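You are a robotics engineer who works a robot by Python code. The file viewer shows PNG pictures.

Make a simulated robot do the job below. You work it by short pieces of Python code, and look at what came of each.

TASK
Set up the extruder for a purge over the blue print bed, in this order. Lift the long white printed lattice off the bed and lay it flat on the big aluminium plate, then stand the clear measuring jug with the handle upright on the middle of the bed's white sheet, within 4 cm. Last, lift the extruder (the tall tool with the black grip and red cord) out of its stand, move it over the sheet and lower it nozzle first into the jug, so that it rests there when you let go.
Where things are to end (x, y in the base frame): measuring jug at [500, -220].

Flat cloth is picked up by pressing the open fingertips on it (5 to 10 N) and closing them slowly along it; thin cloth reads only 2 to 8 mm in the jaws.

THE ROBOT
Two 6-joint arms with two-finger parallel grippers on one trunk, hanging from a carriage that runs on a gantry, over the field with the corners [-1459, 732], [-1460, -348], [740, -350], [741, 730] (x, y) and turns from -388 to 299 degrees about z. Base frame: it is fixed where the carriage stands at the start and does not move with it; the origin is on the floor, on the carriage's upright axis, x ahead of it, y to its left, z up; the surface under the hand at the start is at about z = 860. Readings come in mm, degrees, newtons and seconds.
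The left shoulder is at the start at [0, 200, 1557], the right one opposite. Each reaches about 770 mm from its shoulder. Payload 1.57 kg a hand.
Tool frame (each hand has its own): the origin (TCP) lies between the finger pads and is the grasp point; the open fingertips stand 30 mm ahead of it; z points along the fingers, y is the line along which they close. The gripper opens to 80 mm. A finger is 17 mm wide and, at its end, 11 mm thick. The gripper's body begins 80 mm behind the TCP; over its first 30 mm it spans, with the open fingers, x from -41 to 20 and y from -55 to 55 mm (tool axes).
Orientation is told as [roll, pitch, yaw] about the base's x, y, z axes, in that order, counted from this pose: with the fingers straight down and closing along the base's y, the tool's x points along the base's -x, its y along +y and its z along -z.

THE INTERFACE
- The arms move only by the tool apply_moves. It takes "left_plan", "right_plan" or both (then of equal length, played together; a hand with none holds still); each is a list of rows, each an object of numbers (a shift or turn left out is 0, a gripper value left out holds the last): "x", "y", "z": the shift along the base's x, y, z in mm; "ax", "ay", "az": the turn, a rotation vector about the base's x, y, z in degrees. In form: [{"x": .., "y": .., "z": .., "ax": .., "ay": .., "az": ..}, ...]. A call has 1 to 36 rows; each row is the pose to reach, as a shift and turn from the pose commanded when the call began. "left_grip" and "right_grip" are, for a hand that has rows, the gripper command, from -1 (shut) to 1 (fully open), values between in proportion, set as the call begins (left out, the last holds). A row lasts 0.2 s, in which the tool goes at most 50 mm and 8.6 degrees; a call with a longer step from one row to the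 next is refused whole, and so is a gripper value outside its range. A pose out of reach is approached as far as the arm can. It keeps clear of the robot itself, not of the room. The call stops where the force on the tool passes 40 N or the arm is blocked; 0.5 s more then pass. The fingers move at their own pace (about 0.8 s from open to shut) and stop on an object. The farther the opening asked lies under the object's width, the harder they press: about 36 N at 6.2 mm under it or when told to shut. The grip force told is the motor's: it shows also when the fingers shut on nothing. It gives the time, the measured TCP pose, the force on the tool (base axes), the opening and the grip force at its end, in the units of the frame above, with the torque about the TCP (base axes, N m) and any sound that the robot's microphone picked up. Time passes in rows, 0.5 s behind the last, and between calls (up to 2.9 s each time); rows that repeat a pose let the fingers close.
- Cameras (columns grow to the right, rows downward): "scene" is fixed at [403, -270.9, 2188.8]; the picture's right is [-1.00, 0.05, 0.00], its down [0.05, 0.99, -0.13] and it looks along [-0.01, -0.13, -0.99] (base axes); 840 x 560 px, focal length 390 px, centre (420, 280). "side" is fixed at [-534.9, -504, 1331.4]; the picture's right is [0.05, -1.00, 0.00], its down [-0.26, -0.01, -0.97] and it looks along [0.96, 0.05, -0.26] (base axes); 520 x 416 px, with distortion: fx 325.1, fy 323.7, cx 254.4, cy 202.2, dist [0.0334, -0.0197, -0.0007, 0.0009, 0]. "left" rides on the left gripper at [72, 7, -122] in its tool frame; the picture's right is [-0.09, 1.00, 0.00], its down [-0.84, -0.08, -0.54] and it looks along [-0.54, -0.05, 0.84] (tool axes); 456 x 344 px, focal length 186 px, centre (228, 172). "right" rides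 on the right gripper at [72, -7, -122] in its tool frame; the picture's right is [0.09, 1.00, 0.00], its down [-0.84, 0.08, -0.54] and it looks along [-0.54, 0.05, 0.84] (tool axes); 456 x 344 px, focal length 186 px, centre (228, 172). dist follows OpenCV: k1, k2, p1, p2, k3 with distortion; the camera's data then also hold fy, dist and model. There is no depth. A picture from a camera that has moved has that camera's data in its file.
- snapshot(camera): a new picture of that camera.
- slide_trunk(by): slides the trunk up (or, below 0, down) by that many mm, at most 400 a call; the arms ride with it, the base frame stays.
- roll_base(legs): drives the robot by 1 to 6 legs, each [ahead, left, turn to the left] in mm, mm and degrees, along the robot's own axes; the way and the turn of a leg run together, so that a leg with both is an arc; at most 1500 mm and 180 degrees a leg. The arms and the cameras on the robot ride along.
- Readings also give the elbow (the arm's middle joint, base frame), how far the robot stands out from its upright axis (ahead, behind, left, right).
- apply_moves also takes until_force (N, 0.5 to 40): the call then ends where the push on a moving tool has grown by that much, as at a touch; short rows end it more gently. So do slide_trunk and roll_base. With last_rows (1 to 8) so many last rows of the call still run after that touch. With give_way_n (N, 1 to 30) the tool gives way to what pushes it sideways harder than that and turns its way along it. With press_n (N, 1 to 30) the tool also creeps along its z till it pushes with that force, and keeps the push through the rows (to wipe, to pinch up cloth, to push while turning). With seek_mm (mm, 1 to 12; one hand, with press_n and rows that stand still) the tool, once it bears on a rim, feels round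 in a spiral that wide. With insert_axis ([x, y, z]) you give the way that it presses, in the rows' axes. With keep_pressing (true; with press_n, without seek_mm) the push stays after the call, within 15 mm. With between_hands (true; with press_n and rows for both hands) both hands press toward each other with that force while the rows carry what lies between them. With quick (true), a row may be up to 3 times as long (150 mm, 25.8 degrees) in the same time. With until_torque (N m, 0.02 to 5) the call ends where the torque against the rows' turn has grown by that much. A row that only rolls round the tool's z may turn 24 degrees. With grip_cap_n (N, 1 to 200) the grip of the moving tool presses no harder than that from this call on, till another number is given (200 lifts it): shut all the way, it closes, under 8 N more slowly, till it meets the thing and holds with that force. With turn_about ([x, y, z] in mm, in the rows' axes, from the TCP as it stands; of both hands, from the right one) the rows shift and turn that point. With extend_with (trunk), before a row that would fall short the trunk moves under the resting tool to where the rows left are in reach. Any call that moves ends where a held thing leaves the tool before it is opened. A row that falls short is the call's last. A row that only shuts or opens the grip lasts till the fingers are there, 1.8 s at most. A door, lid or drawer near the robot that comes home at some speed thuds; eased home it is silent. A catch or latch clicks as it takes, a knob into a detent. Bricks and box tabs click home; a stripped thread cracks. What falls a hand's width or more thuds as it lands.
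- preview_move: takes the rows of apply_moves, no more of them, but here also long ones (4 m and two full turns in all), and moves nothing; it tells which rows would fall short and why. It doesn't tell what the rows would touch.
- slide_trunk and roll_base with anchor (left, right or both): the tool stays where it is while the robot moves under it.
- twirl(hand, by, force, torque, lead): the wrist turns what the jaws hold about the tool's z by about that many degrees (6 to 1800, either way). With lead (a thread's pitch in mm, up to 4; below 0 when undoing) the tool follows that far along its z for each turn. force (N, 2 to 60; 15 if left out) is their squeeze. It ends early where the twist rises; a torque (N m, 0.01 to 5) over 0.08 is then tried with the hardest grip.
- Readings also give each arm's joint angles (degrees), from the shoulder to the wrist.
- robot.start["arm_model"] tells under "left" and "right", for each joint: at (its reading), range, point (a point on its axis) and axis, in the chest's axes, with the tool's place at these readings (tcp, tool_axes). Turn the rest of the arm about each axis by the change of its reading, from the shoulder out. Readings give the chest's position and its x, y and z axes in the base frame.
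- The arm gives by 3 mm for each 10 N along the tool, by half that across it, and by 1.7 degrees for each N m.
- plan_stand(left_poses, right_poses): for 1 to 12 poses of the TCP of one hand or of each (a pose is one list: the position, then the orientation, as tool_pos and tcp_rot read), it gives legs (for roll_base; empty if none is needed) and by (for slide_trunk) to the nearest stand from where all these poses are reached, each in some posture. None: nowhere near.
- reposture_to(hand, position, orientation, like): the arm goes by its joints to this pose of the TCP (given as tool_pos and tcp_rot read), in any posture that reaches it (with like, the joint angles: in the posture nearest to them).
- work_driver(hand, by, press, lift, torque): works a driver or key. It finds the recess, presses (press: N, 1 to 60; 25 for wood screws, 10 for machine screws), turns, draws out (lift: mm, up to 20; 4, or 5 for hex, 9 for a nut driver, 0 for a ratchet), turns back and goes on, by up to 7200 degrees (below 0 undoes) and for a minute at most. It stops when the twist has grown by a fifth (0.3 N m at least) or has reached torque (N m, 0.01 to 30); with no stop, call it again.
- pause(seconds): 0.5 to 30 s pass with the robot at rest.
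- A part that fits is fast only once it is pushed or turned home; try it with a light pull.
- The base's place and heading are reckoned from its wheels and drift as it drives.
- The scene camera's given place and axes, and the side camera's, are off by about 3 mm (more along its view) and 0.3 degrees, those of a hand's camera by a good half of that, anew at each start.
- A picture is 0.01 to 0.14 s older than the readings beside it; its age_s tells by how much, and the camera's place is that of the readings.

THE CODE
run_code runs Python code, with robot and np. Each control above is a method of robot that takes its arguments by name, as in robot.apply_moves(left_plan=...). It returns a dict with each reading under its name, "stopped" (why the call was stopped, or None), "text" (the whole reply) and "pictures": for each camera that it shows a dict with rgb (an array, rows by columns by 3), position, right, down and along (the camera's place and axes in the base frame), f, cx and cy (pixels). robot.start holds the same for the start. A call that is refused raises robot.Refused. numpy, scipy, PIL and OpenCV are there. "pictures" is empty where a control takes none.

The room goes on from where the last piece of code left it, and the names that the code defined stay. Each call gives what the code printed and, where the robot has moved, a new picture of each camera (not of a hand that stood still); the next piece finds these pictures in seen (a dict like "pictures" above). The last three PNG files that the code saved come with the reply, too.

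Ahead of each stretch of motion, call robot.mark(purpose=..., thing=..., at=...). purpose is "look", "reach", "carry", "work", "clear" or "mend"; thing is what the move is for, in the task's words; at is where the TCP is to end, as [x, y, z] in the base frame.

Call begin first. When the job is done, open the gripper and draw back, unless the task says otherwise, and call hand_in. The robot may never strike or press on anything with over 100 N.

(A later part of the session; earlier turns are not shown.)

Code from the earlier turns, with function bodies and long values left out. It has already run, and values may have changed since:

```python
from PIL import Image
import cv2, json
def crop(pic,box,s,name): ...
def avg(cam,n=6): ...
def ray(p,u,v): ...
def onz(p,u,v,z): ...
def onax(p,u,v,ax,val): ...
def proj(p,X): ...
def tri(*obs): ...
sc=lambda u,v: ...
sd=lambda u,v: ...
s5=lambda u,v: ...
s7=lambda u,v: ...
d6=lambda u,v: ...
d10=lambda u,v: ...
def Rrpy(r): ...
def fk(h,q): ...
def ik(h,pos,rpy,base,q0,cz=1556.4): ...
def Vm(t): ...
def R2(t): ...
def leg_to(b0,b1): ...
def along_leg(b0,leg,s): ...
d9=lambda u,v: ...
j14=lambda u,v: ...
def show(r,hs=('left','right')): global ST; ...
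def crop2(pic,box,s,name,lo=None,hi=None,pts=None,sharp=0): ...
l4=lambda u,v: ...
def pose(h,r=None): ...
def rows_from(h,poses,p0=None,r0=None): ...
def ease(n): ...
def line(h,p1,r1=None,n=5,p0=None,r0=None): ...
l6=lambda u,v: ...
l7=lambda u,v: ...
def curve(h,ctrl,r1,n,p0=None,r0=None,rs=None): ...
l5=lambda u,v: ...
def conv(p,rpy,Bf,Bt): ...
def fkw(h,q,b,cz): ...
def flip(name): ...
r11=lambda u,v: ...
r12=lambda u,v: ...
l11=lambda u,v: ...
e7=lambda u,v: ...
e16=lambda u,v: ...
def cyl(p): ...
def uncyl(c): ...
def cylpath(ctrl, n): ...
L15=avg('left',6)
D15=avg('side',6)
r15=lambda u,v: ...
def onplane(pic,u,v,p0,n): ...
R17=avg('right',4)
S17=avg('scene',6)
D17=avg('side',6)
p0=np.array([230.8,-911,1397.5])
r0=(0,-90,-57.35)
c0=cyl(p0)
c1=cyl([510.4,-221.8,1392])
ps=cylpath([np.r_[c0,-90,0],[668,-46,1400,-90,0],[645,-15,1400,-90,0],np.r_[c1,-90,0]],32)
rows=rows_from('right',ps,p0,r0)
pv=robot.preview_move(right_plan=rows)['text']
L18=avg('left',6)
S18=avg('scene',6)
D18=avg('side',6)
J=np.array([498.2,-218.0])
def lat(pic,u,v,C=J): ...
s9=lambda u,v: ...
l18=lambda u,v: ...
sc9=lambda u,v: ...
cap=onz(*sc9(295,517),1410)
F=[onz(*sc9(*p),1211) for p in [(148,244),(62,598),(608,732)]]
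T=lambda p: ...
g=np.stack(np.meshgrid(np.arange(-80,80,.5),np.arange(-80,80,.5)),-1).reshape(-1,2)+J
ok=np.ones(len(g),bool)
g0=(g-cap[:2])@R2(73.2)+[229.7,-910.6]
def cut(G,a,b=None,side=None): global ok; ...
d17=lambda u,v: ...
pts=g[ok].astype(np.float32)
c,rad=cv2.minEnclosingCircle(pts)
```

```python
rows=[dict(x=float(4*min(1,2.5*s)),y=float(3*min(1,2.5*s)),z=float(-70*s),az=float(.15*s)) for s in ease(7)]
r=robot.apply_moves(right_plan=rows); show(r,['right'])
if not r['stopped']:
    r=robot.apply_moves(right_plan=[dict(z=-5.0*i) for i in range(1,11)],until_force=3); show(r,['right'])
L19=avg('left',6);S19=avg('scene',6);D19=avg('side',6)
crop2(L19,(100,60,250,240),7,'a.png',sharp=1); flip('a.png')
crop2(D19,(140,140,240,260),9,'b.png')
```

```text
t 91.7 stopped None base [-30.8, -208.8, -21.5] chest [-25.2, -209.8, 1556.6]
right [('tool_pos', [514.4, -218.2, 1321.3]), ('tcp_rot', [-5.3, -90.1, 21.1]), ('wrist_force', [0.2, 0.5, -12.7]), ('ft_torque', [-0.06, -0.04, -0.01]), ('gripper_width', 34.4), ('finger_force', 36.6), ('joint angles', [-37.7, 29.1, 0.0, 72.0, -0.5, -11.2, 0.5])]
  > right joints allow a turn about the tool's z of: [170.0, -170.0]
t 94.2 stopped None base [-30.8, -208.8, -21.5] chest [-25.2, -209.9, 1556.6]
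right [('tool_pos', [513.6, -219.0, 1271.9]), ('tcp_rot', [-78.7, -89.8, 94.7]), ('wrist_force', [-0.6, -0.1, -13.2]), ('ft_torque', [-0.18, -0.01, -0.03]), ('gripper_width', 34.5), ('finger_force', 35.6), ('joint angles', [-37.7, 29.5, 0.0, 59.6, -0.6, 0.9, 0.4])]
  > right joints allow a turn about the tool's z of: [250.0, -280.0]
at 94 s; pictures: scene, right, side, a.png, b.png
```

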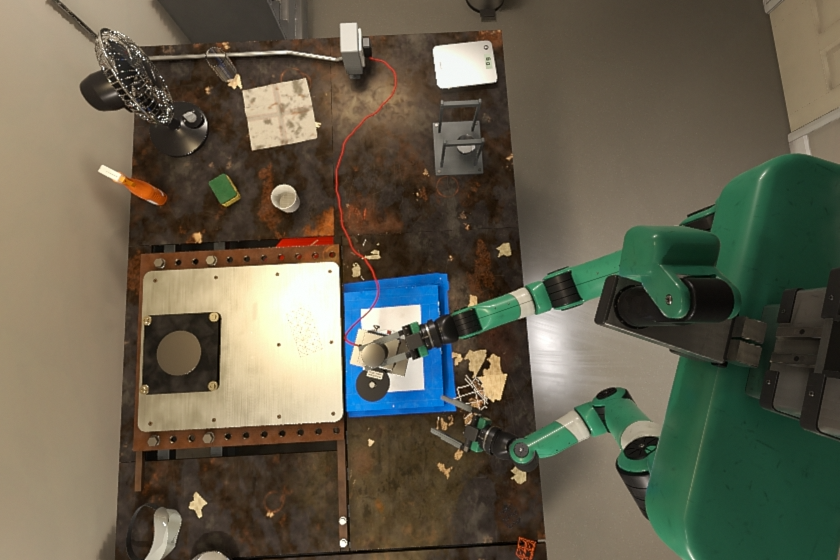

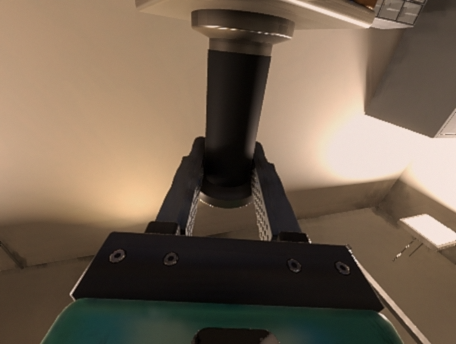

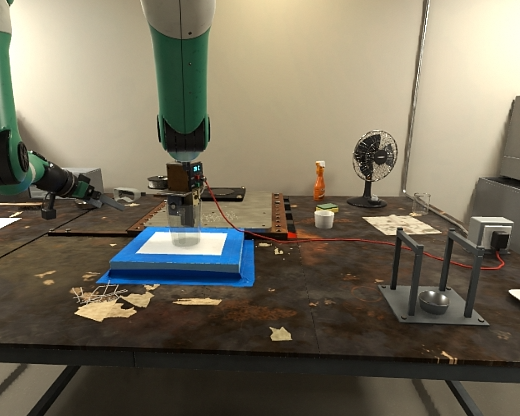

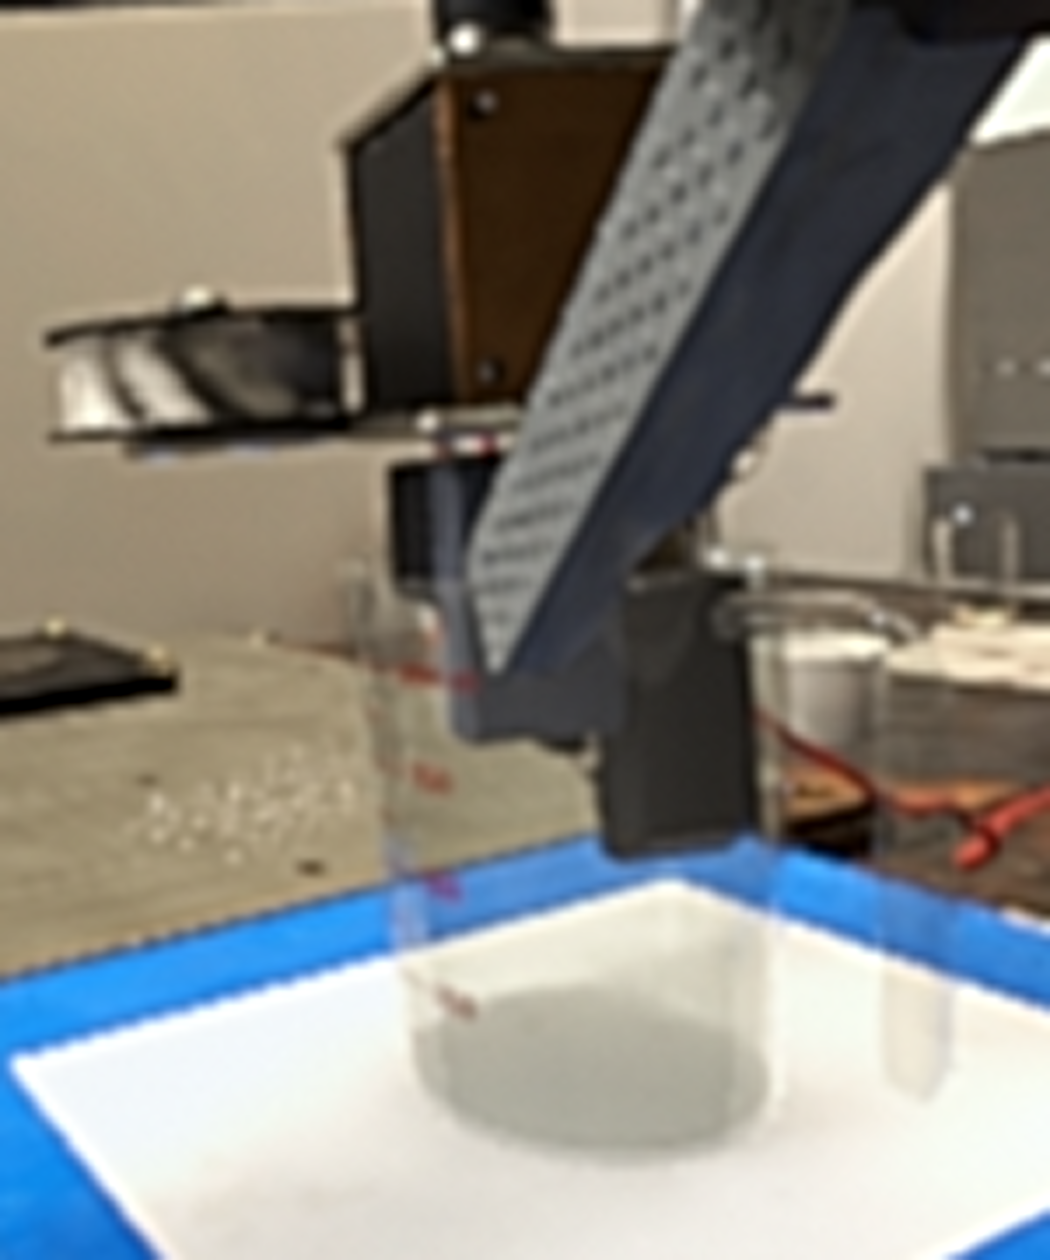

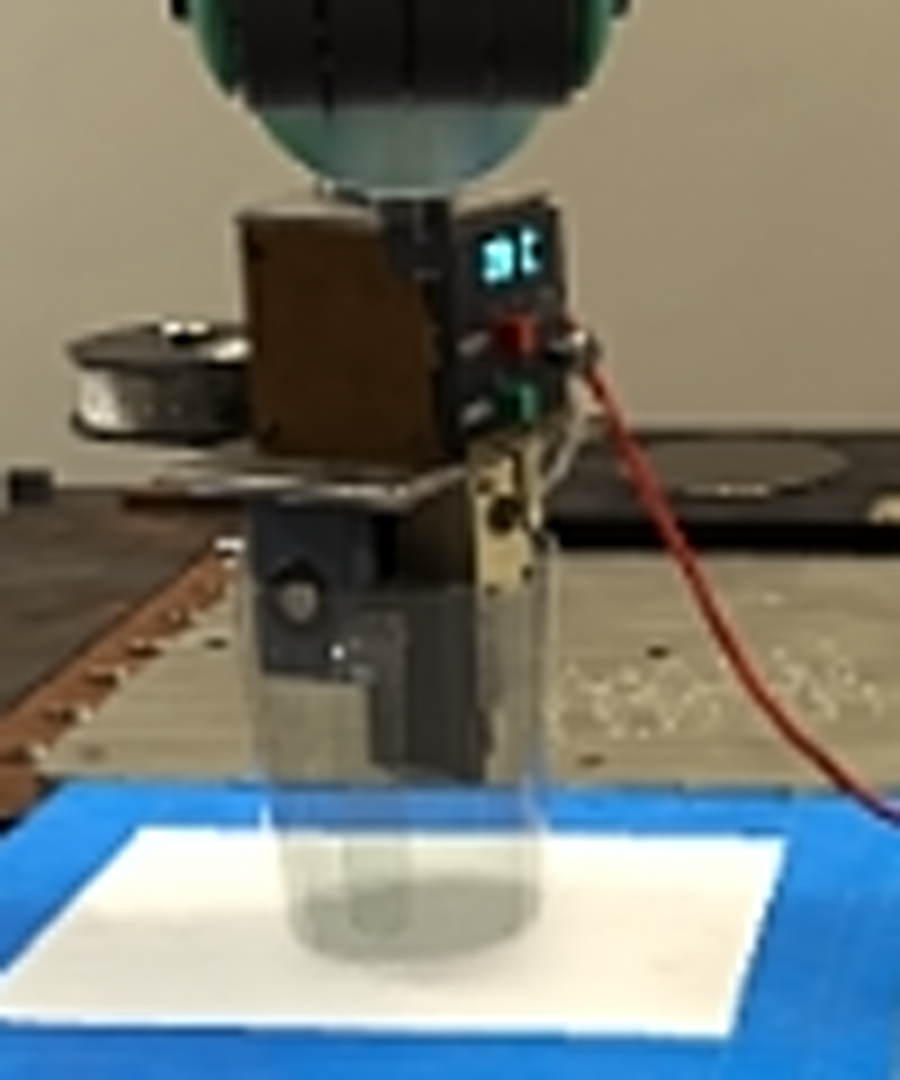

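```python
zs=[5,10,15,20,24,27,30,32,34,35.5,37,38.5,40,41.5,43]
r=robot.apply_moves(right_plan=[dict(x=0.4*min(1,z/10),y=-1.0*min(1,z/10),z=-z) for z in zs],until_force=7); show(r,['right'])
L20=avg('left',6);S20=avg('scene',6);D20=avg('side',6)
crop2(L20,(100,60,250,240),7,'a.png',sharp=1); flip('a.png')
crop2(D20,(140,140,240,260),9,'b.png')
```

```text
t 96.1 stopped stopped in row 7 (right hand): the force on the tool changed by as much as was asked; the commanded pose now lies on the row's line, as far along as the tool got base [-30.8, -208.8, -21.5] chest [-25.0, -209.8, 1556.5]
right [('tool_pos', [516.0, -219.1, 1252.5]), ('tcp_rot', [-73.3, -89.5, 89.3]), ('wrist_force', [0.6, 0.2, -7.3]), ('ft_torque', [-0.29, -0.18, 0.0]), ('gripper_width', 34.4), ('finger_force', 36.2), ('joint angles', [-37.6, 31.0, 0.0, 52.2, -0.4, 6.7, -0.1])]
  > right joints allow a turn about the tool's z of: [170.0, -180.0]
  > stopped in row 7 (right hand): the force on the tool changed by as much as was asked; the commanded pose now lies on the row's line, as far along as the tool got
at 96 s; pictures: scene, right, side, a.png, b.png
```

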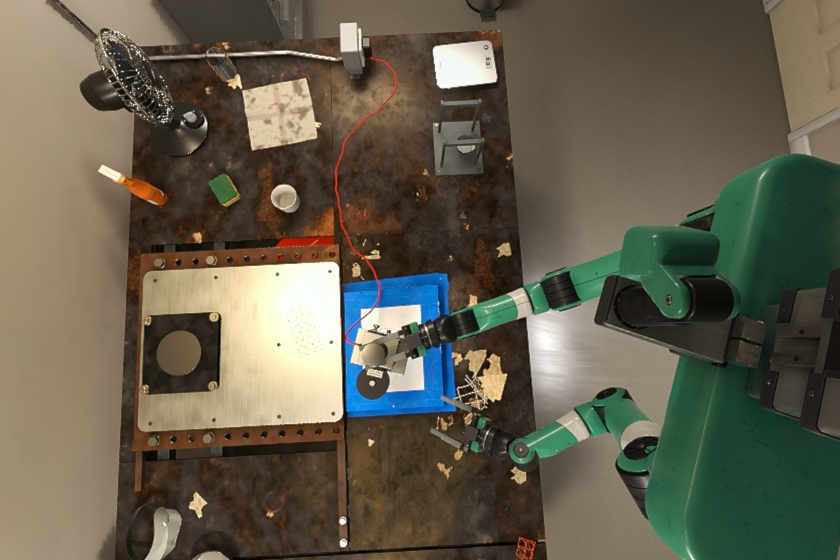

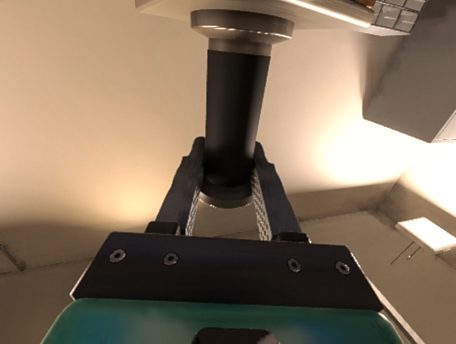

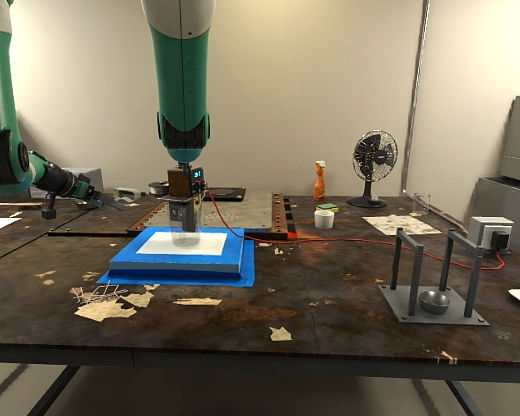

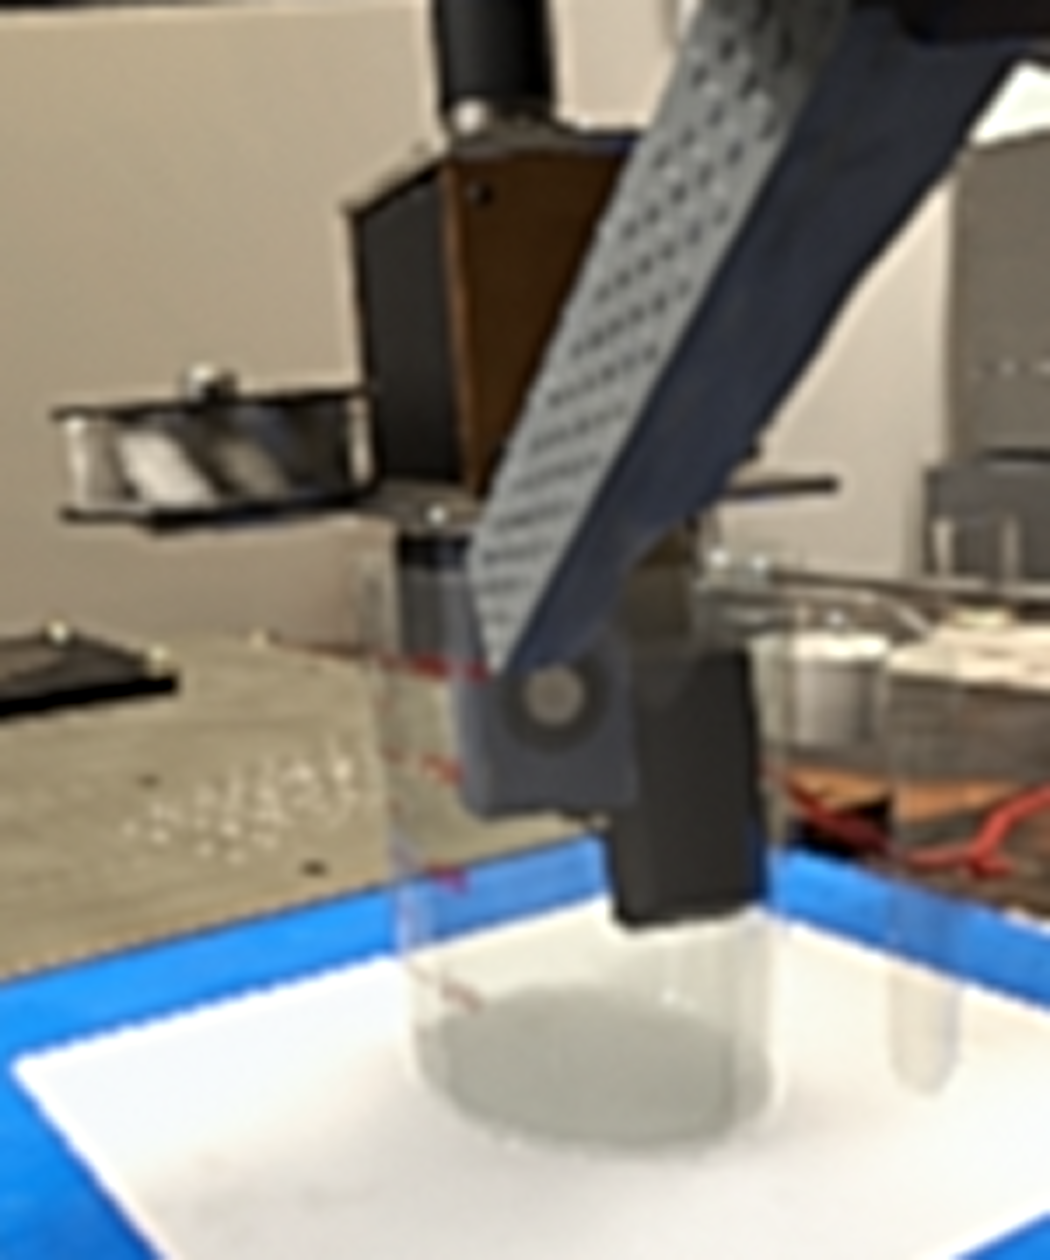

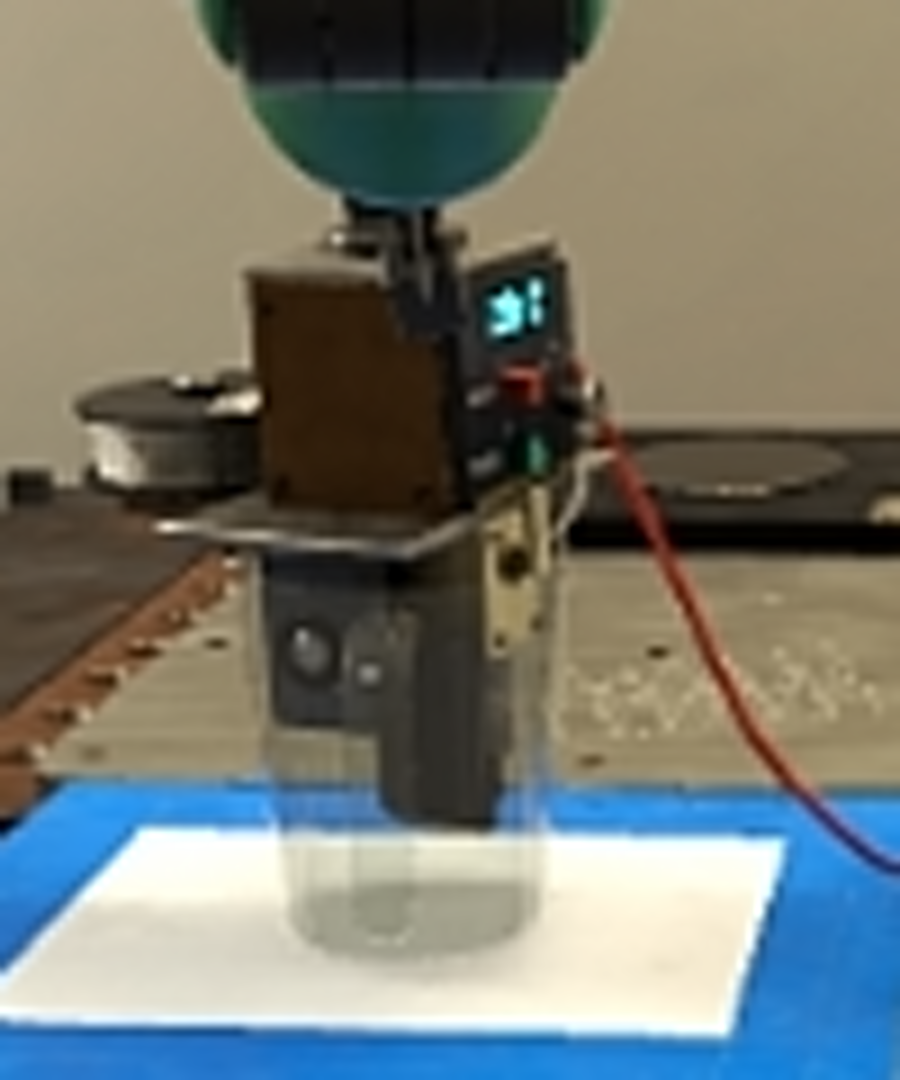

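```python
r=robot.pause(seconds=1.0); show(r,['right'])
L20=avg('left',12);S20=avg('scene',12);D20=avg('side',12)
def side_by_side(pics,box,s,name,fl=False,**k):
    ims=[]
    for p in pics:
        crop2(p,box,s,'/tmp/t.bmp',**k); im=Image.open('/tmp/t.bmp').copy(); ims.append(np.array(im.rotate(180) if fl else im))
    Image.fromarray(np.hstack(ims)).save(name)
side_by_side([D15,D19,D20],(160,180,212,250),11,'a.png',lo=0,hi=190)
side_by_side([L15,L20],(105,68,215,180),8,'b.png',fl=True,sharp=1.5)
side_by_side([S19,S20],(345,315,425,385),11,'c.png')
```

```text
t 97.1 stopped None base [-30.8, -208.8, -21.5] chest [-25.0, -209.8, 1556.6]
right [('tool_pos', [514.2, -219.1, 1253.2]), ('tcp_rot', [-83.3, -89.5, 99.3]), ('wrist_force', [0.8, -0.1, -9.5]), ('ft_torque', [-0.31, -0.16, 0.03]), ('gripper_width', 34.4), ('finger_force', 35.6), ('joint angles', [-37.6, 30.9, 0.0, 52.4, -0.3, 6.7, -0.2])]
at 97 s; pictures: scene, right, side, a.png, b.png, c.png
```

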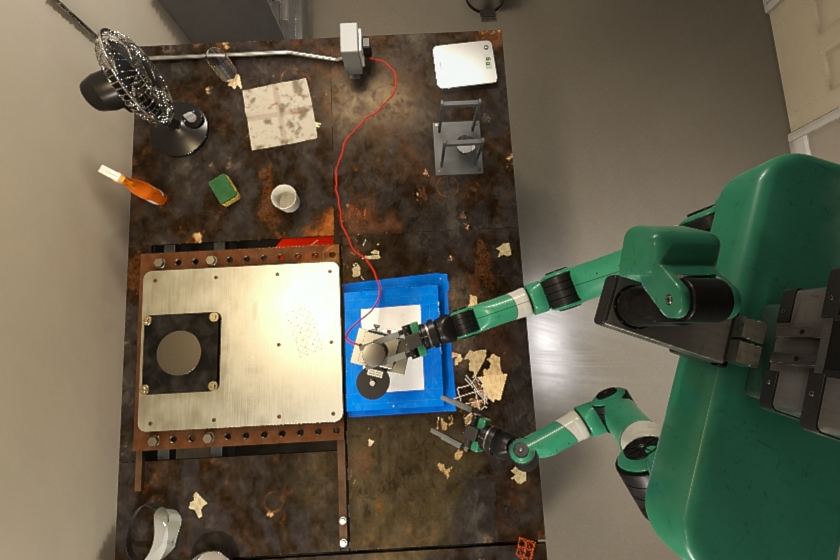

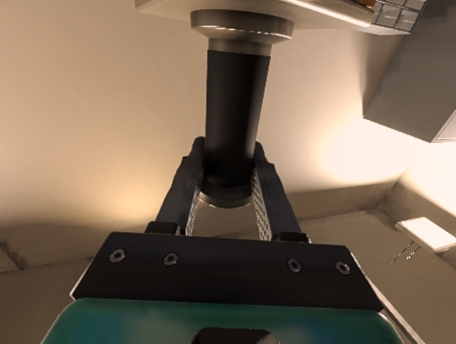

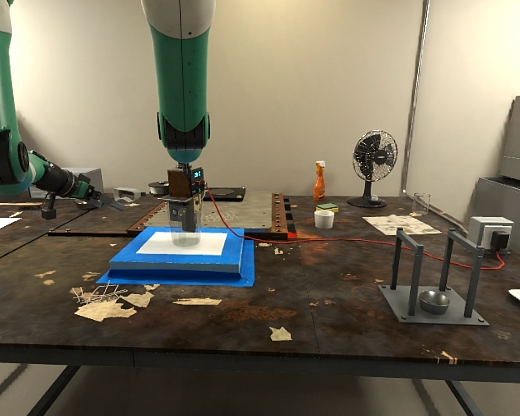

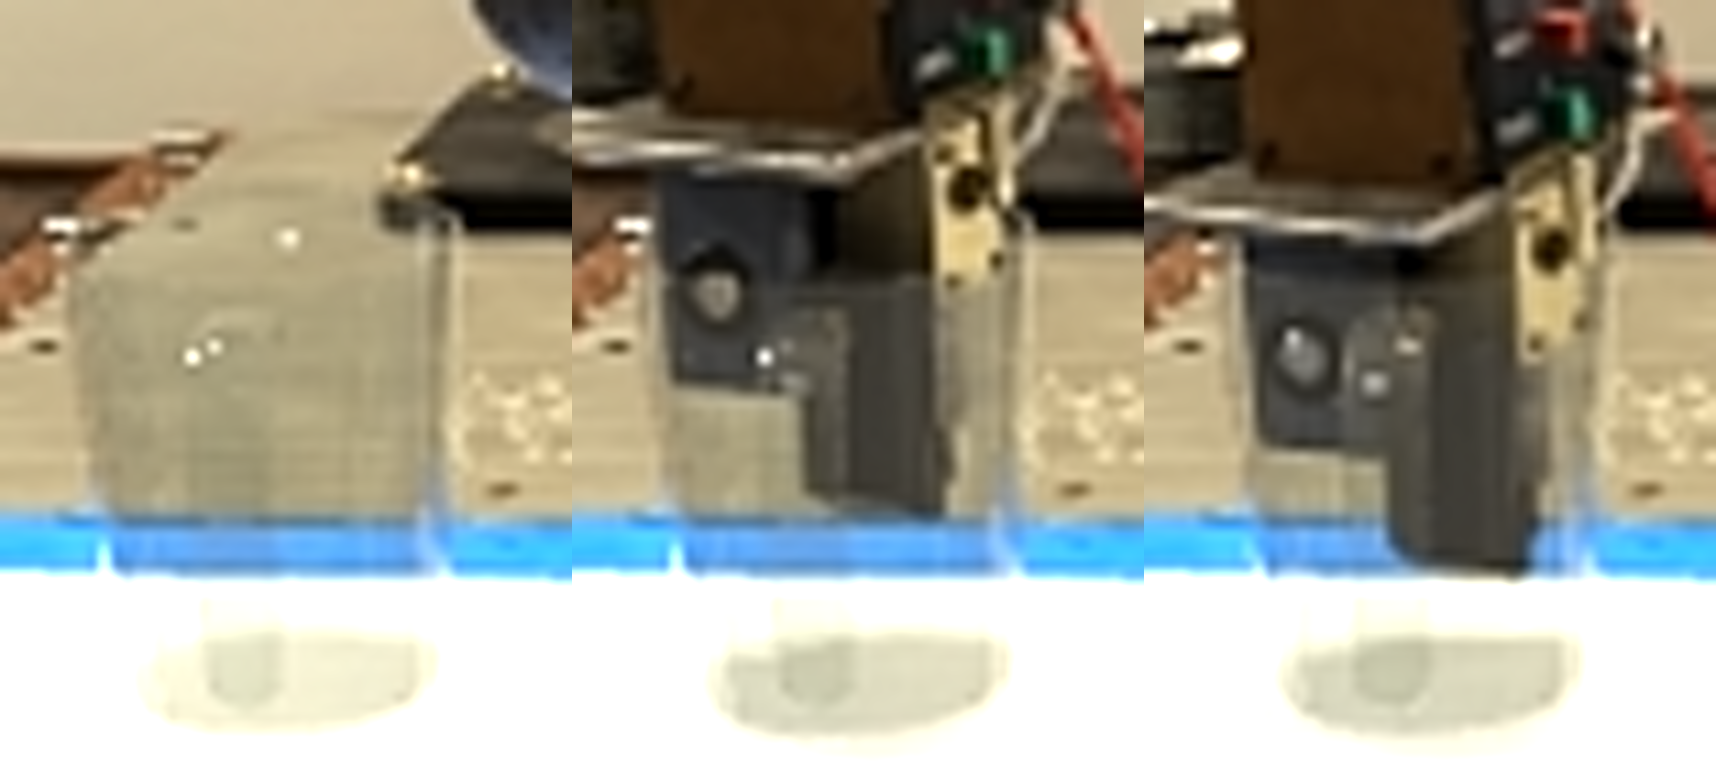

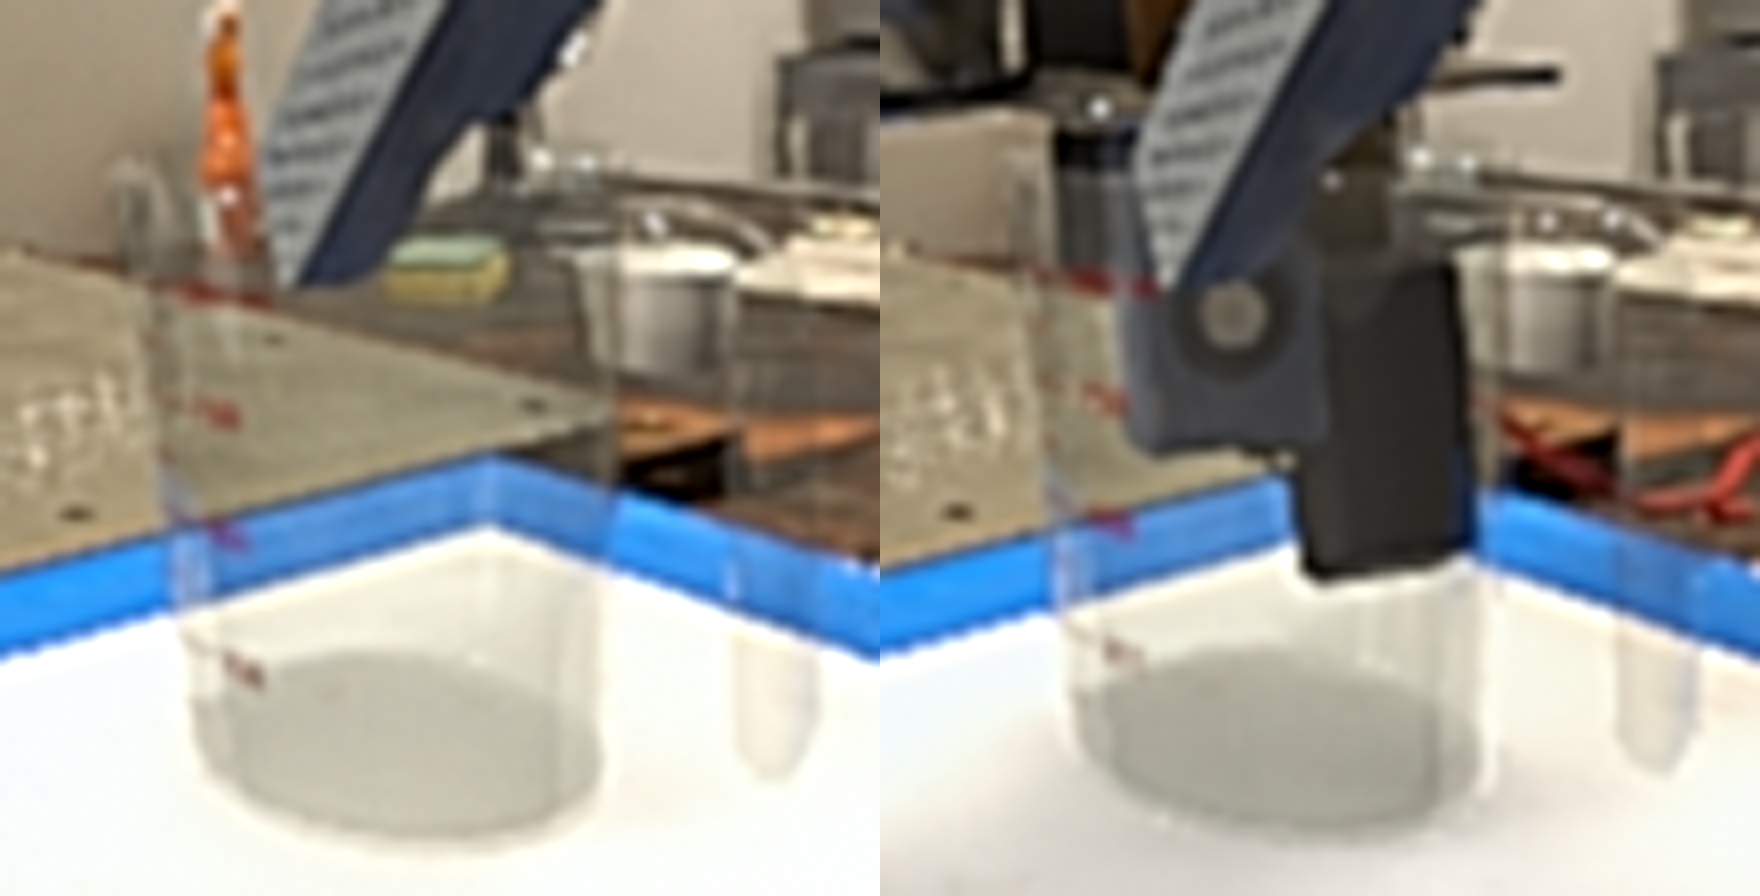

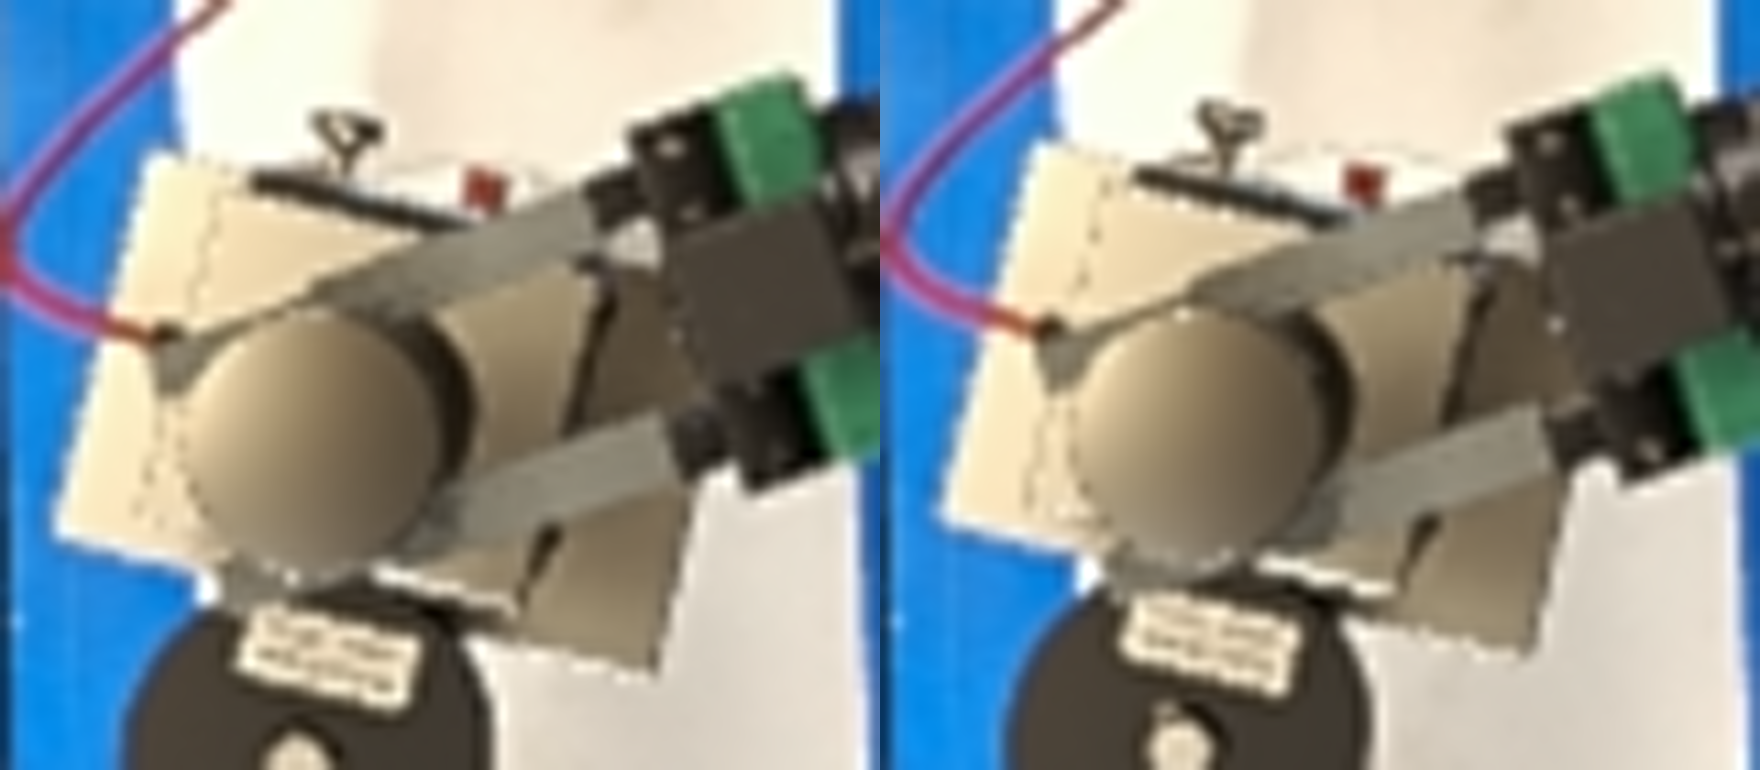

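```python
r=robot.apply_moves(right_plan=[dict(x=-0.3,y=1.2),dict(x=-0.6,y=2.4),dict(x=-0.8,y=3.2)]); show(r,['right'])
L21=avg('left',8);S21=avg('scene',8);D21=avg('side',8)
side_by_side([D15,D20,D21],(160,180,212,250),11,'a.png',lo=0,hi=230)
side_by_side([L15,L21],(105,68,215,180),8,'b.png',fl=True,sharp=1.5)
```

```text
t 98.2 stopped None base [-30.8, -208.8, -21.5] chest [-25.1, -210.0, 1556.6]
right [('tool_pos', [513.3, -216.6, 1253.6]), ('tcp_rot', [-77.7, -89.3, 93.7]), ('wrist_force', [1.3, -1.1, -11.2]), ('ft_torque', [-0.57, -0.25, 0.0]), ('gripper_width', 34.4), ('finger_force', 35.9), ('joint angles', [-38.0, 30.9, 0.0, 52.3, 3.2, 6.6, -3.9])]
  > right joints allow a turn about the tool's z of: [180.0, -170.0]
at 98 s; pictures: scene, right, side, a.png, b.png
```

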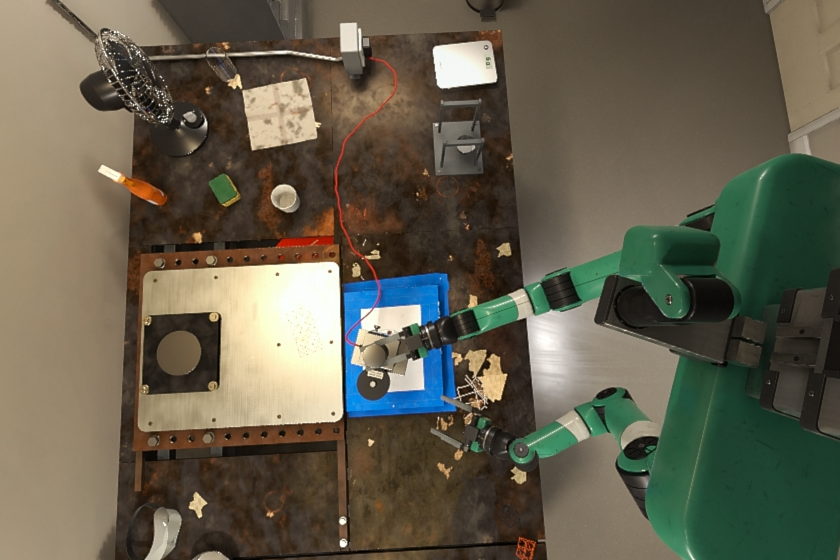

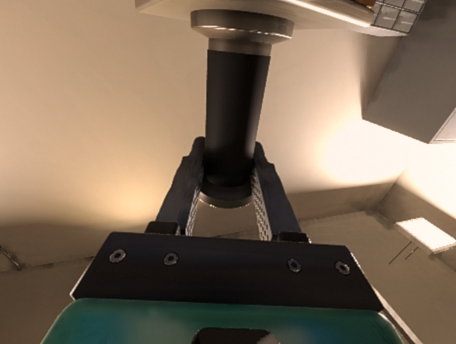

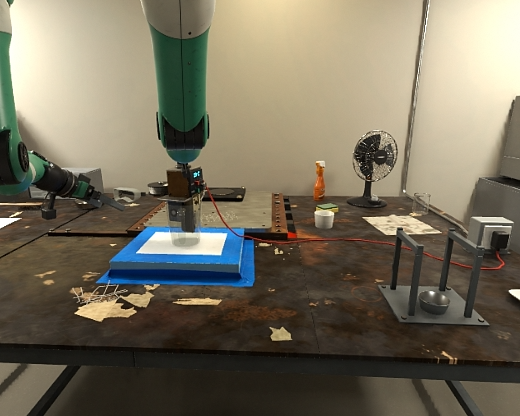

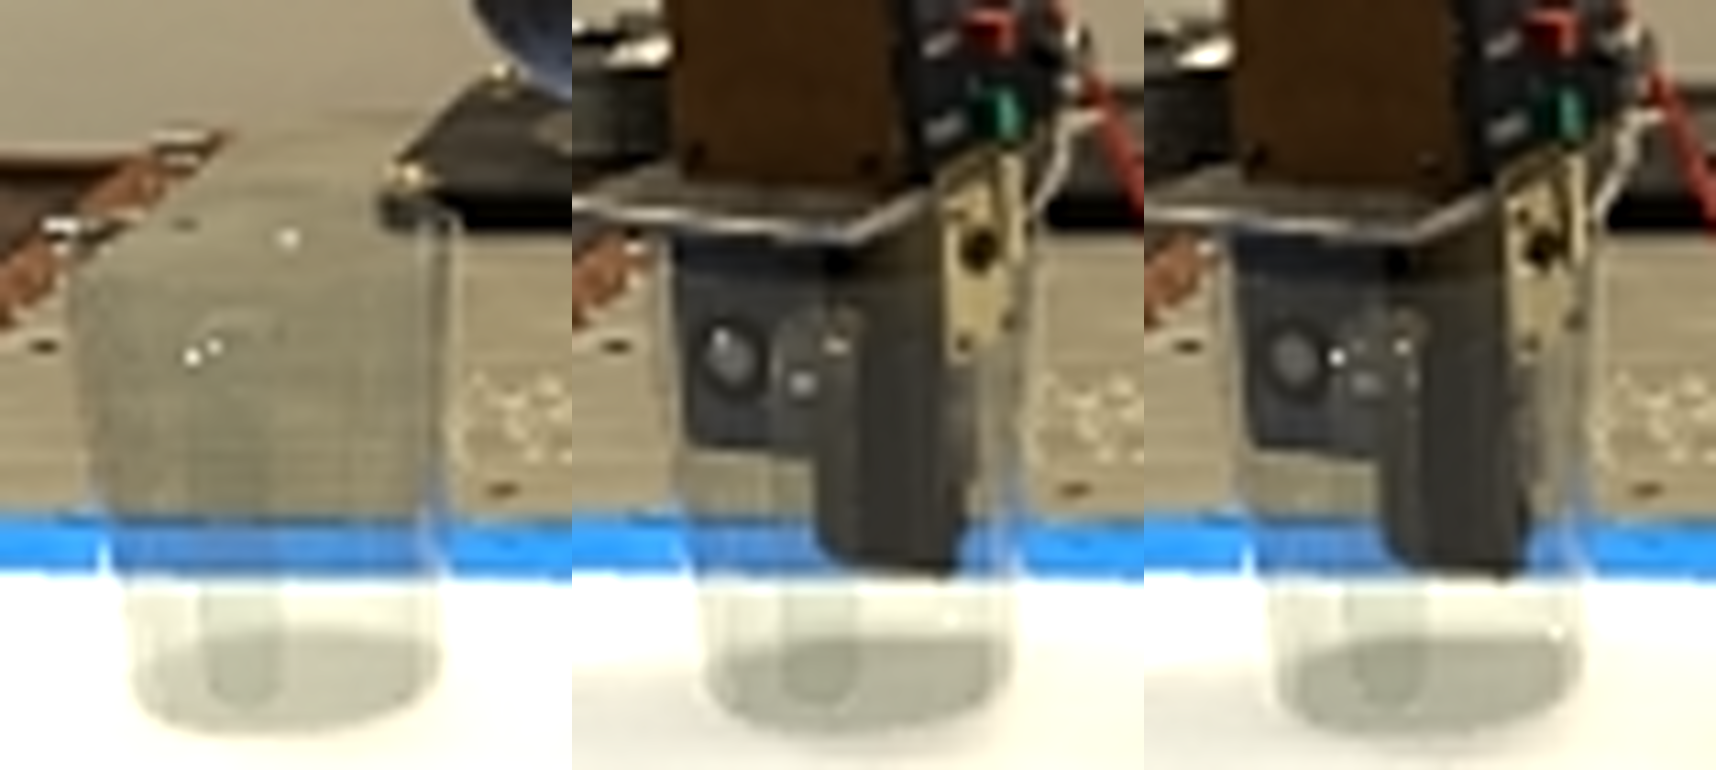

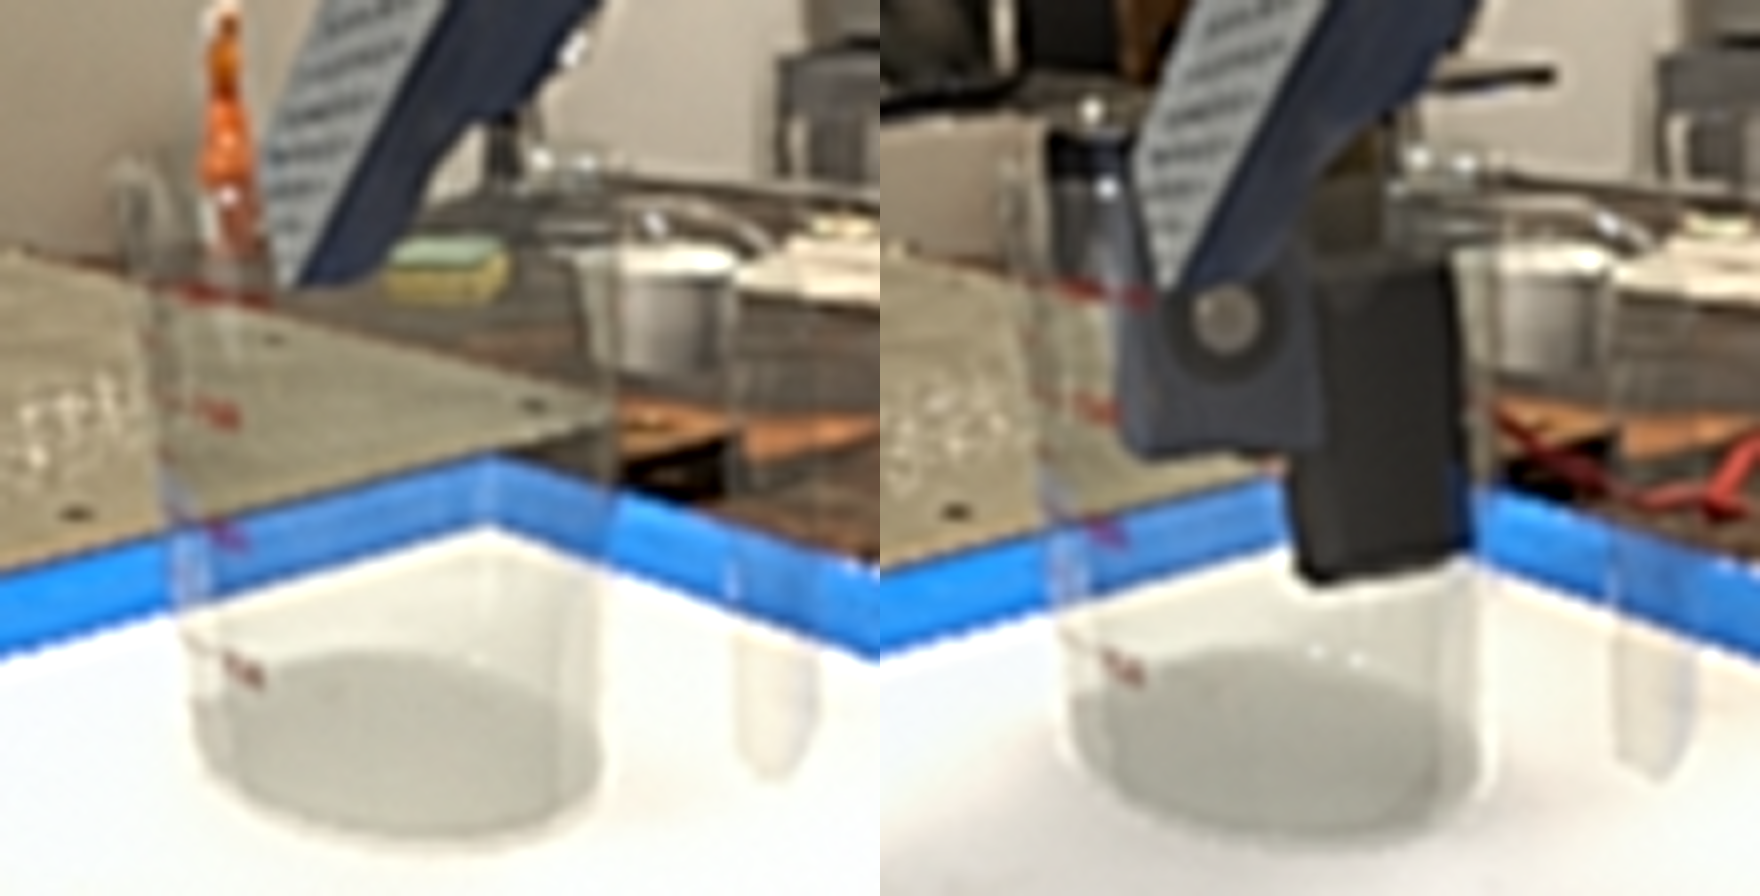

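```python
r=robot.apply_moves(right_plan=[dict(x=0.5*min(1,z/3),y=-0.7*min(1,z/3),z=-float(z)) for z in np.arange(1,21)],until_force=10); show(r,['right'])
L22=avg('left',8);S22=avg('scene',8);D22=avg('side',8)
side_by_side([D15,D21,D22],(160,180,212,250),11,'a.png',lo=0,hi=230)
side_by_side([L21,L22],(105,68,215,180),8,'b.png',fl=True,sharp=1.5)
```

```text
t 99.7 stopped stopped in row 5 (right hand): the force on the tool changed by as much as was asked; the commanded pose now lies on the row's line, as far along as the tool got base [-30.8, -208.8, -21.5] chest [-24.9, -209.8, 1556.5]
right [('tool_pos', [514.8, -217.1, 1253.1]), ('tcp_rot', [-60.5, -89.3, 76.4]), ('wrist_force', [1.0, 0.0, -6.0]), ('ft_torque', [-0.45, -0.19, 0.0]), ('gripper_width', 34.4), ('finger_force', 35.6), ('joint angles', [-38.0, 31.1, 0.0, 52.1, 4.4, 6.5, -4.9])]
  > right joints allow a turn about the tool's z of: [180.0, -180.0]
  > stopped in row 5 (right hand): the force on the tool changed by as much as was asked; the commanded pose now lies on the row's line, as far along as the tool got
at 100 s; pictures: scene, right, side, a.png, b.png
```

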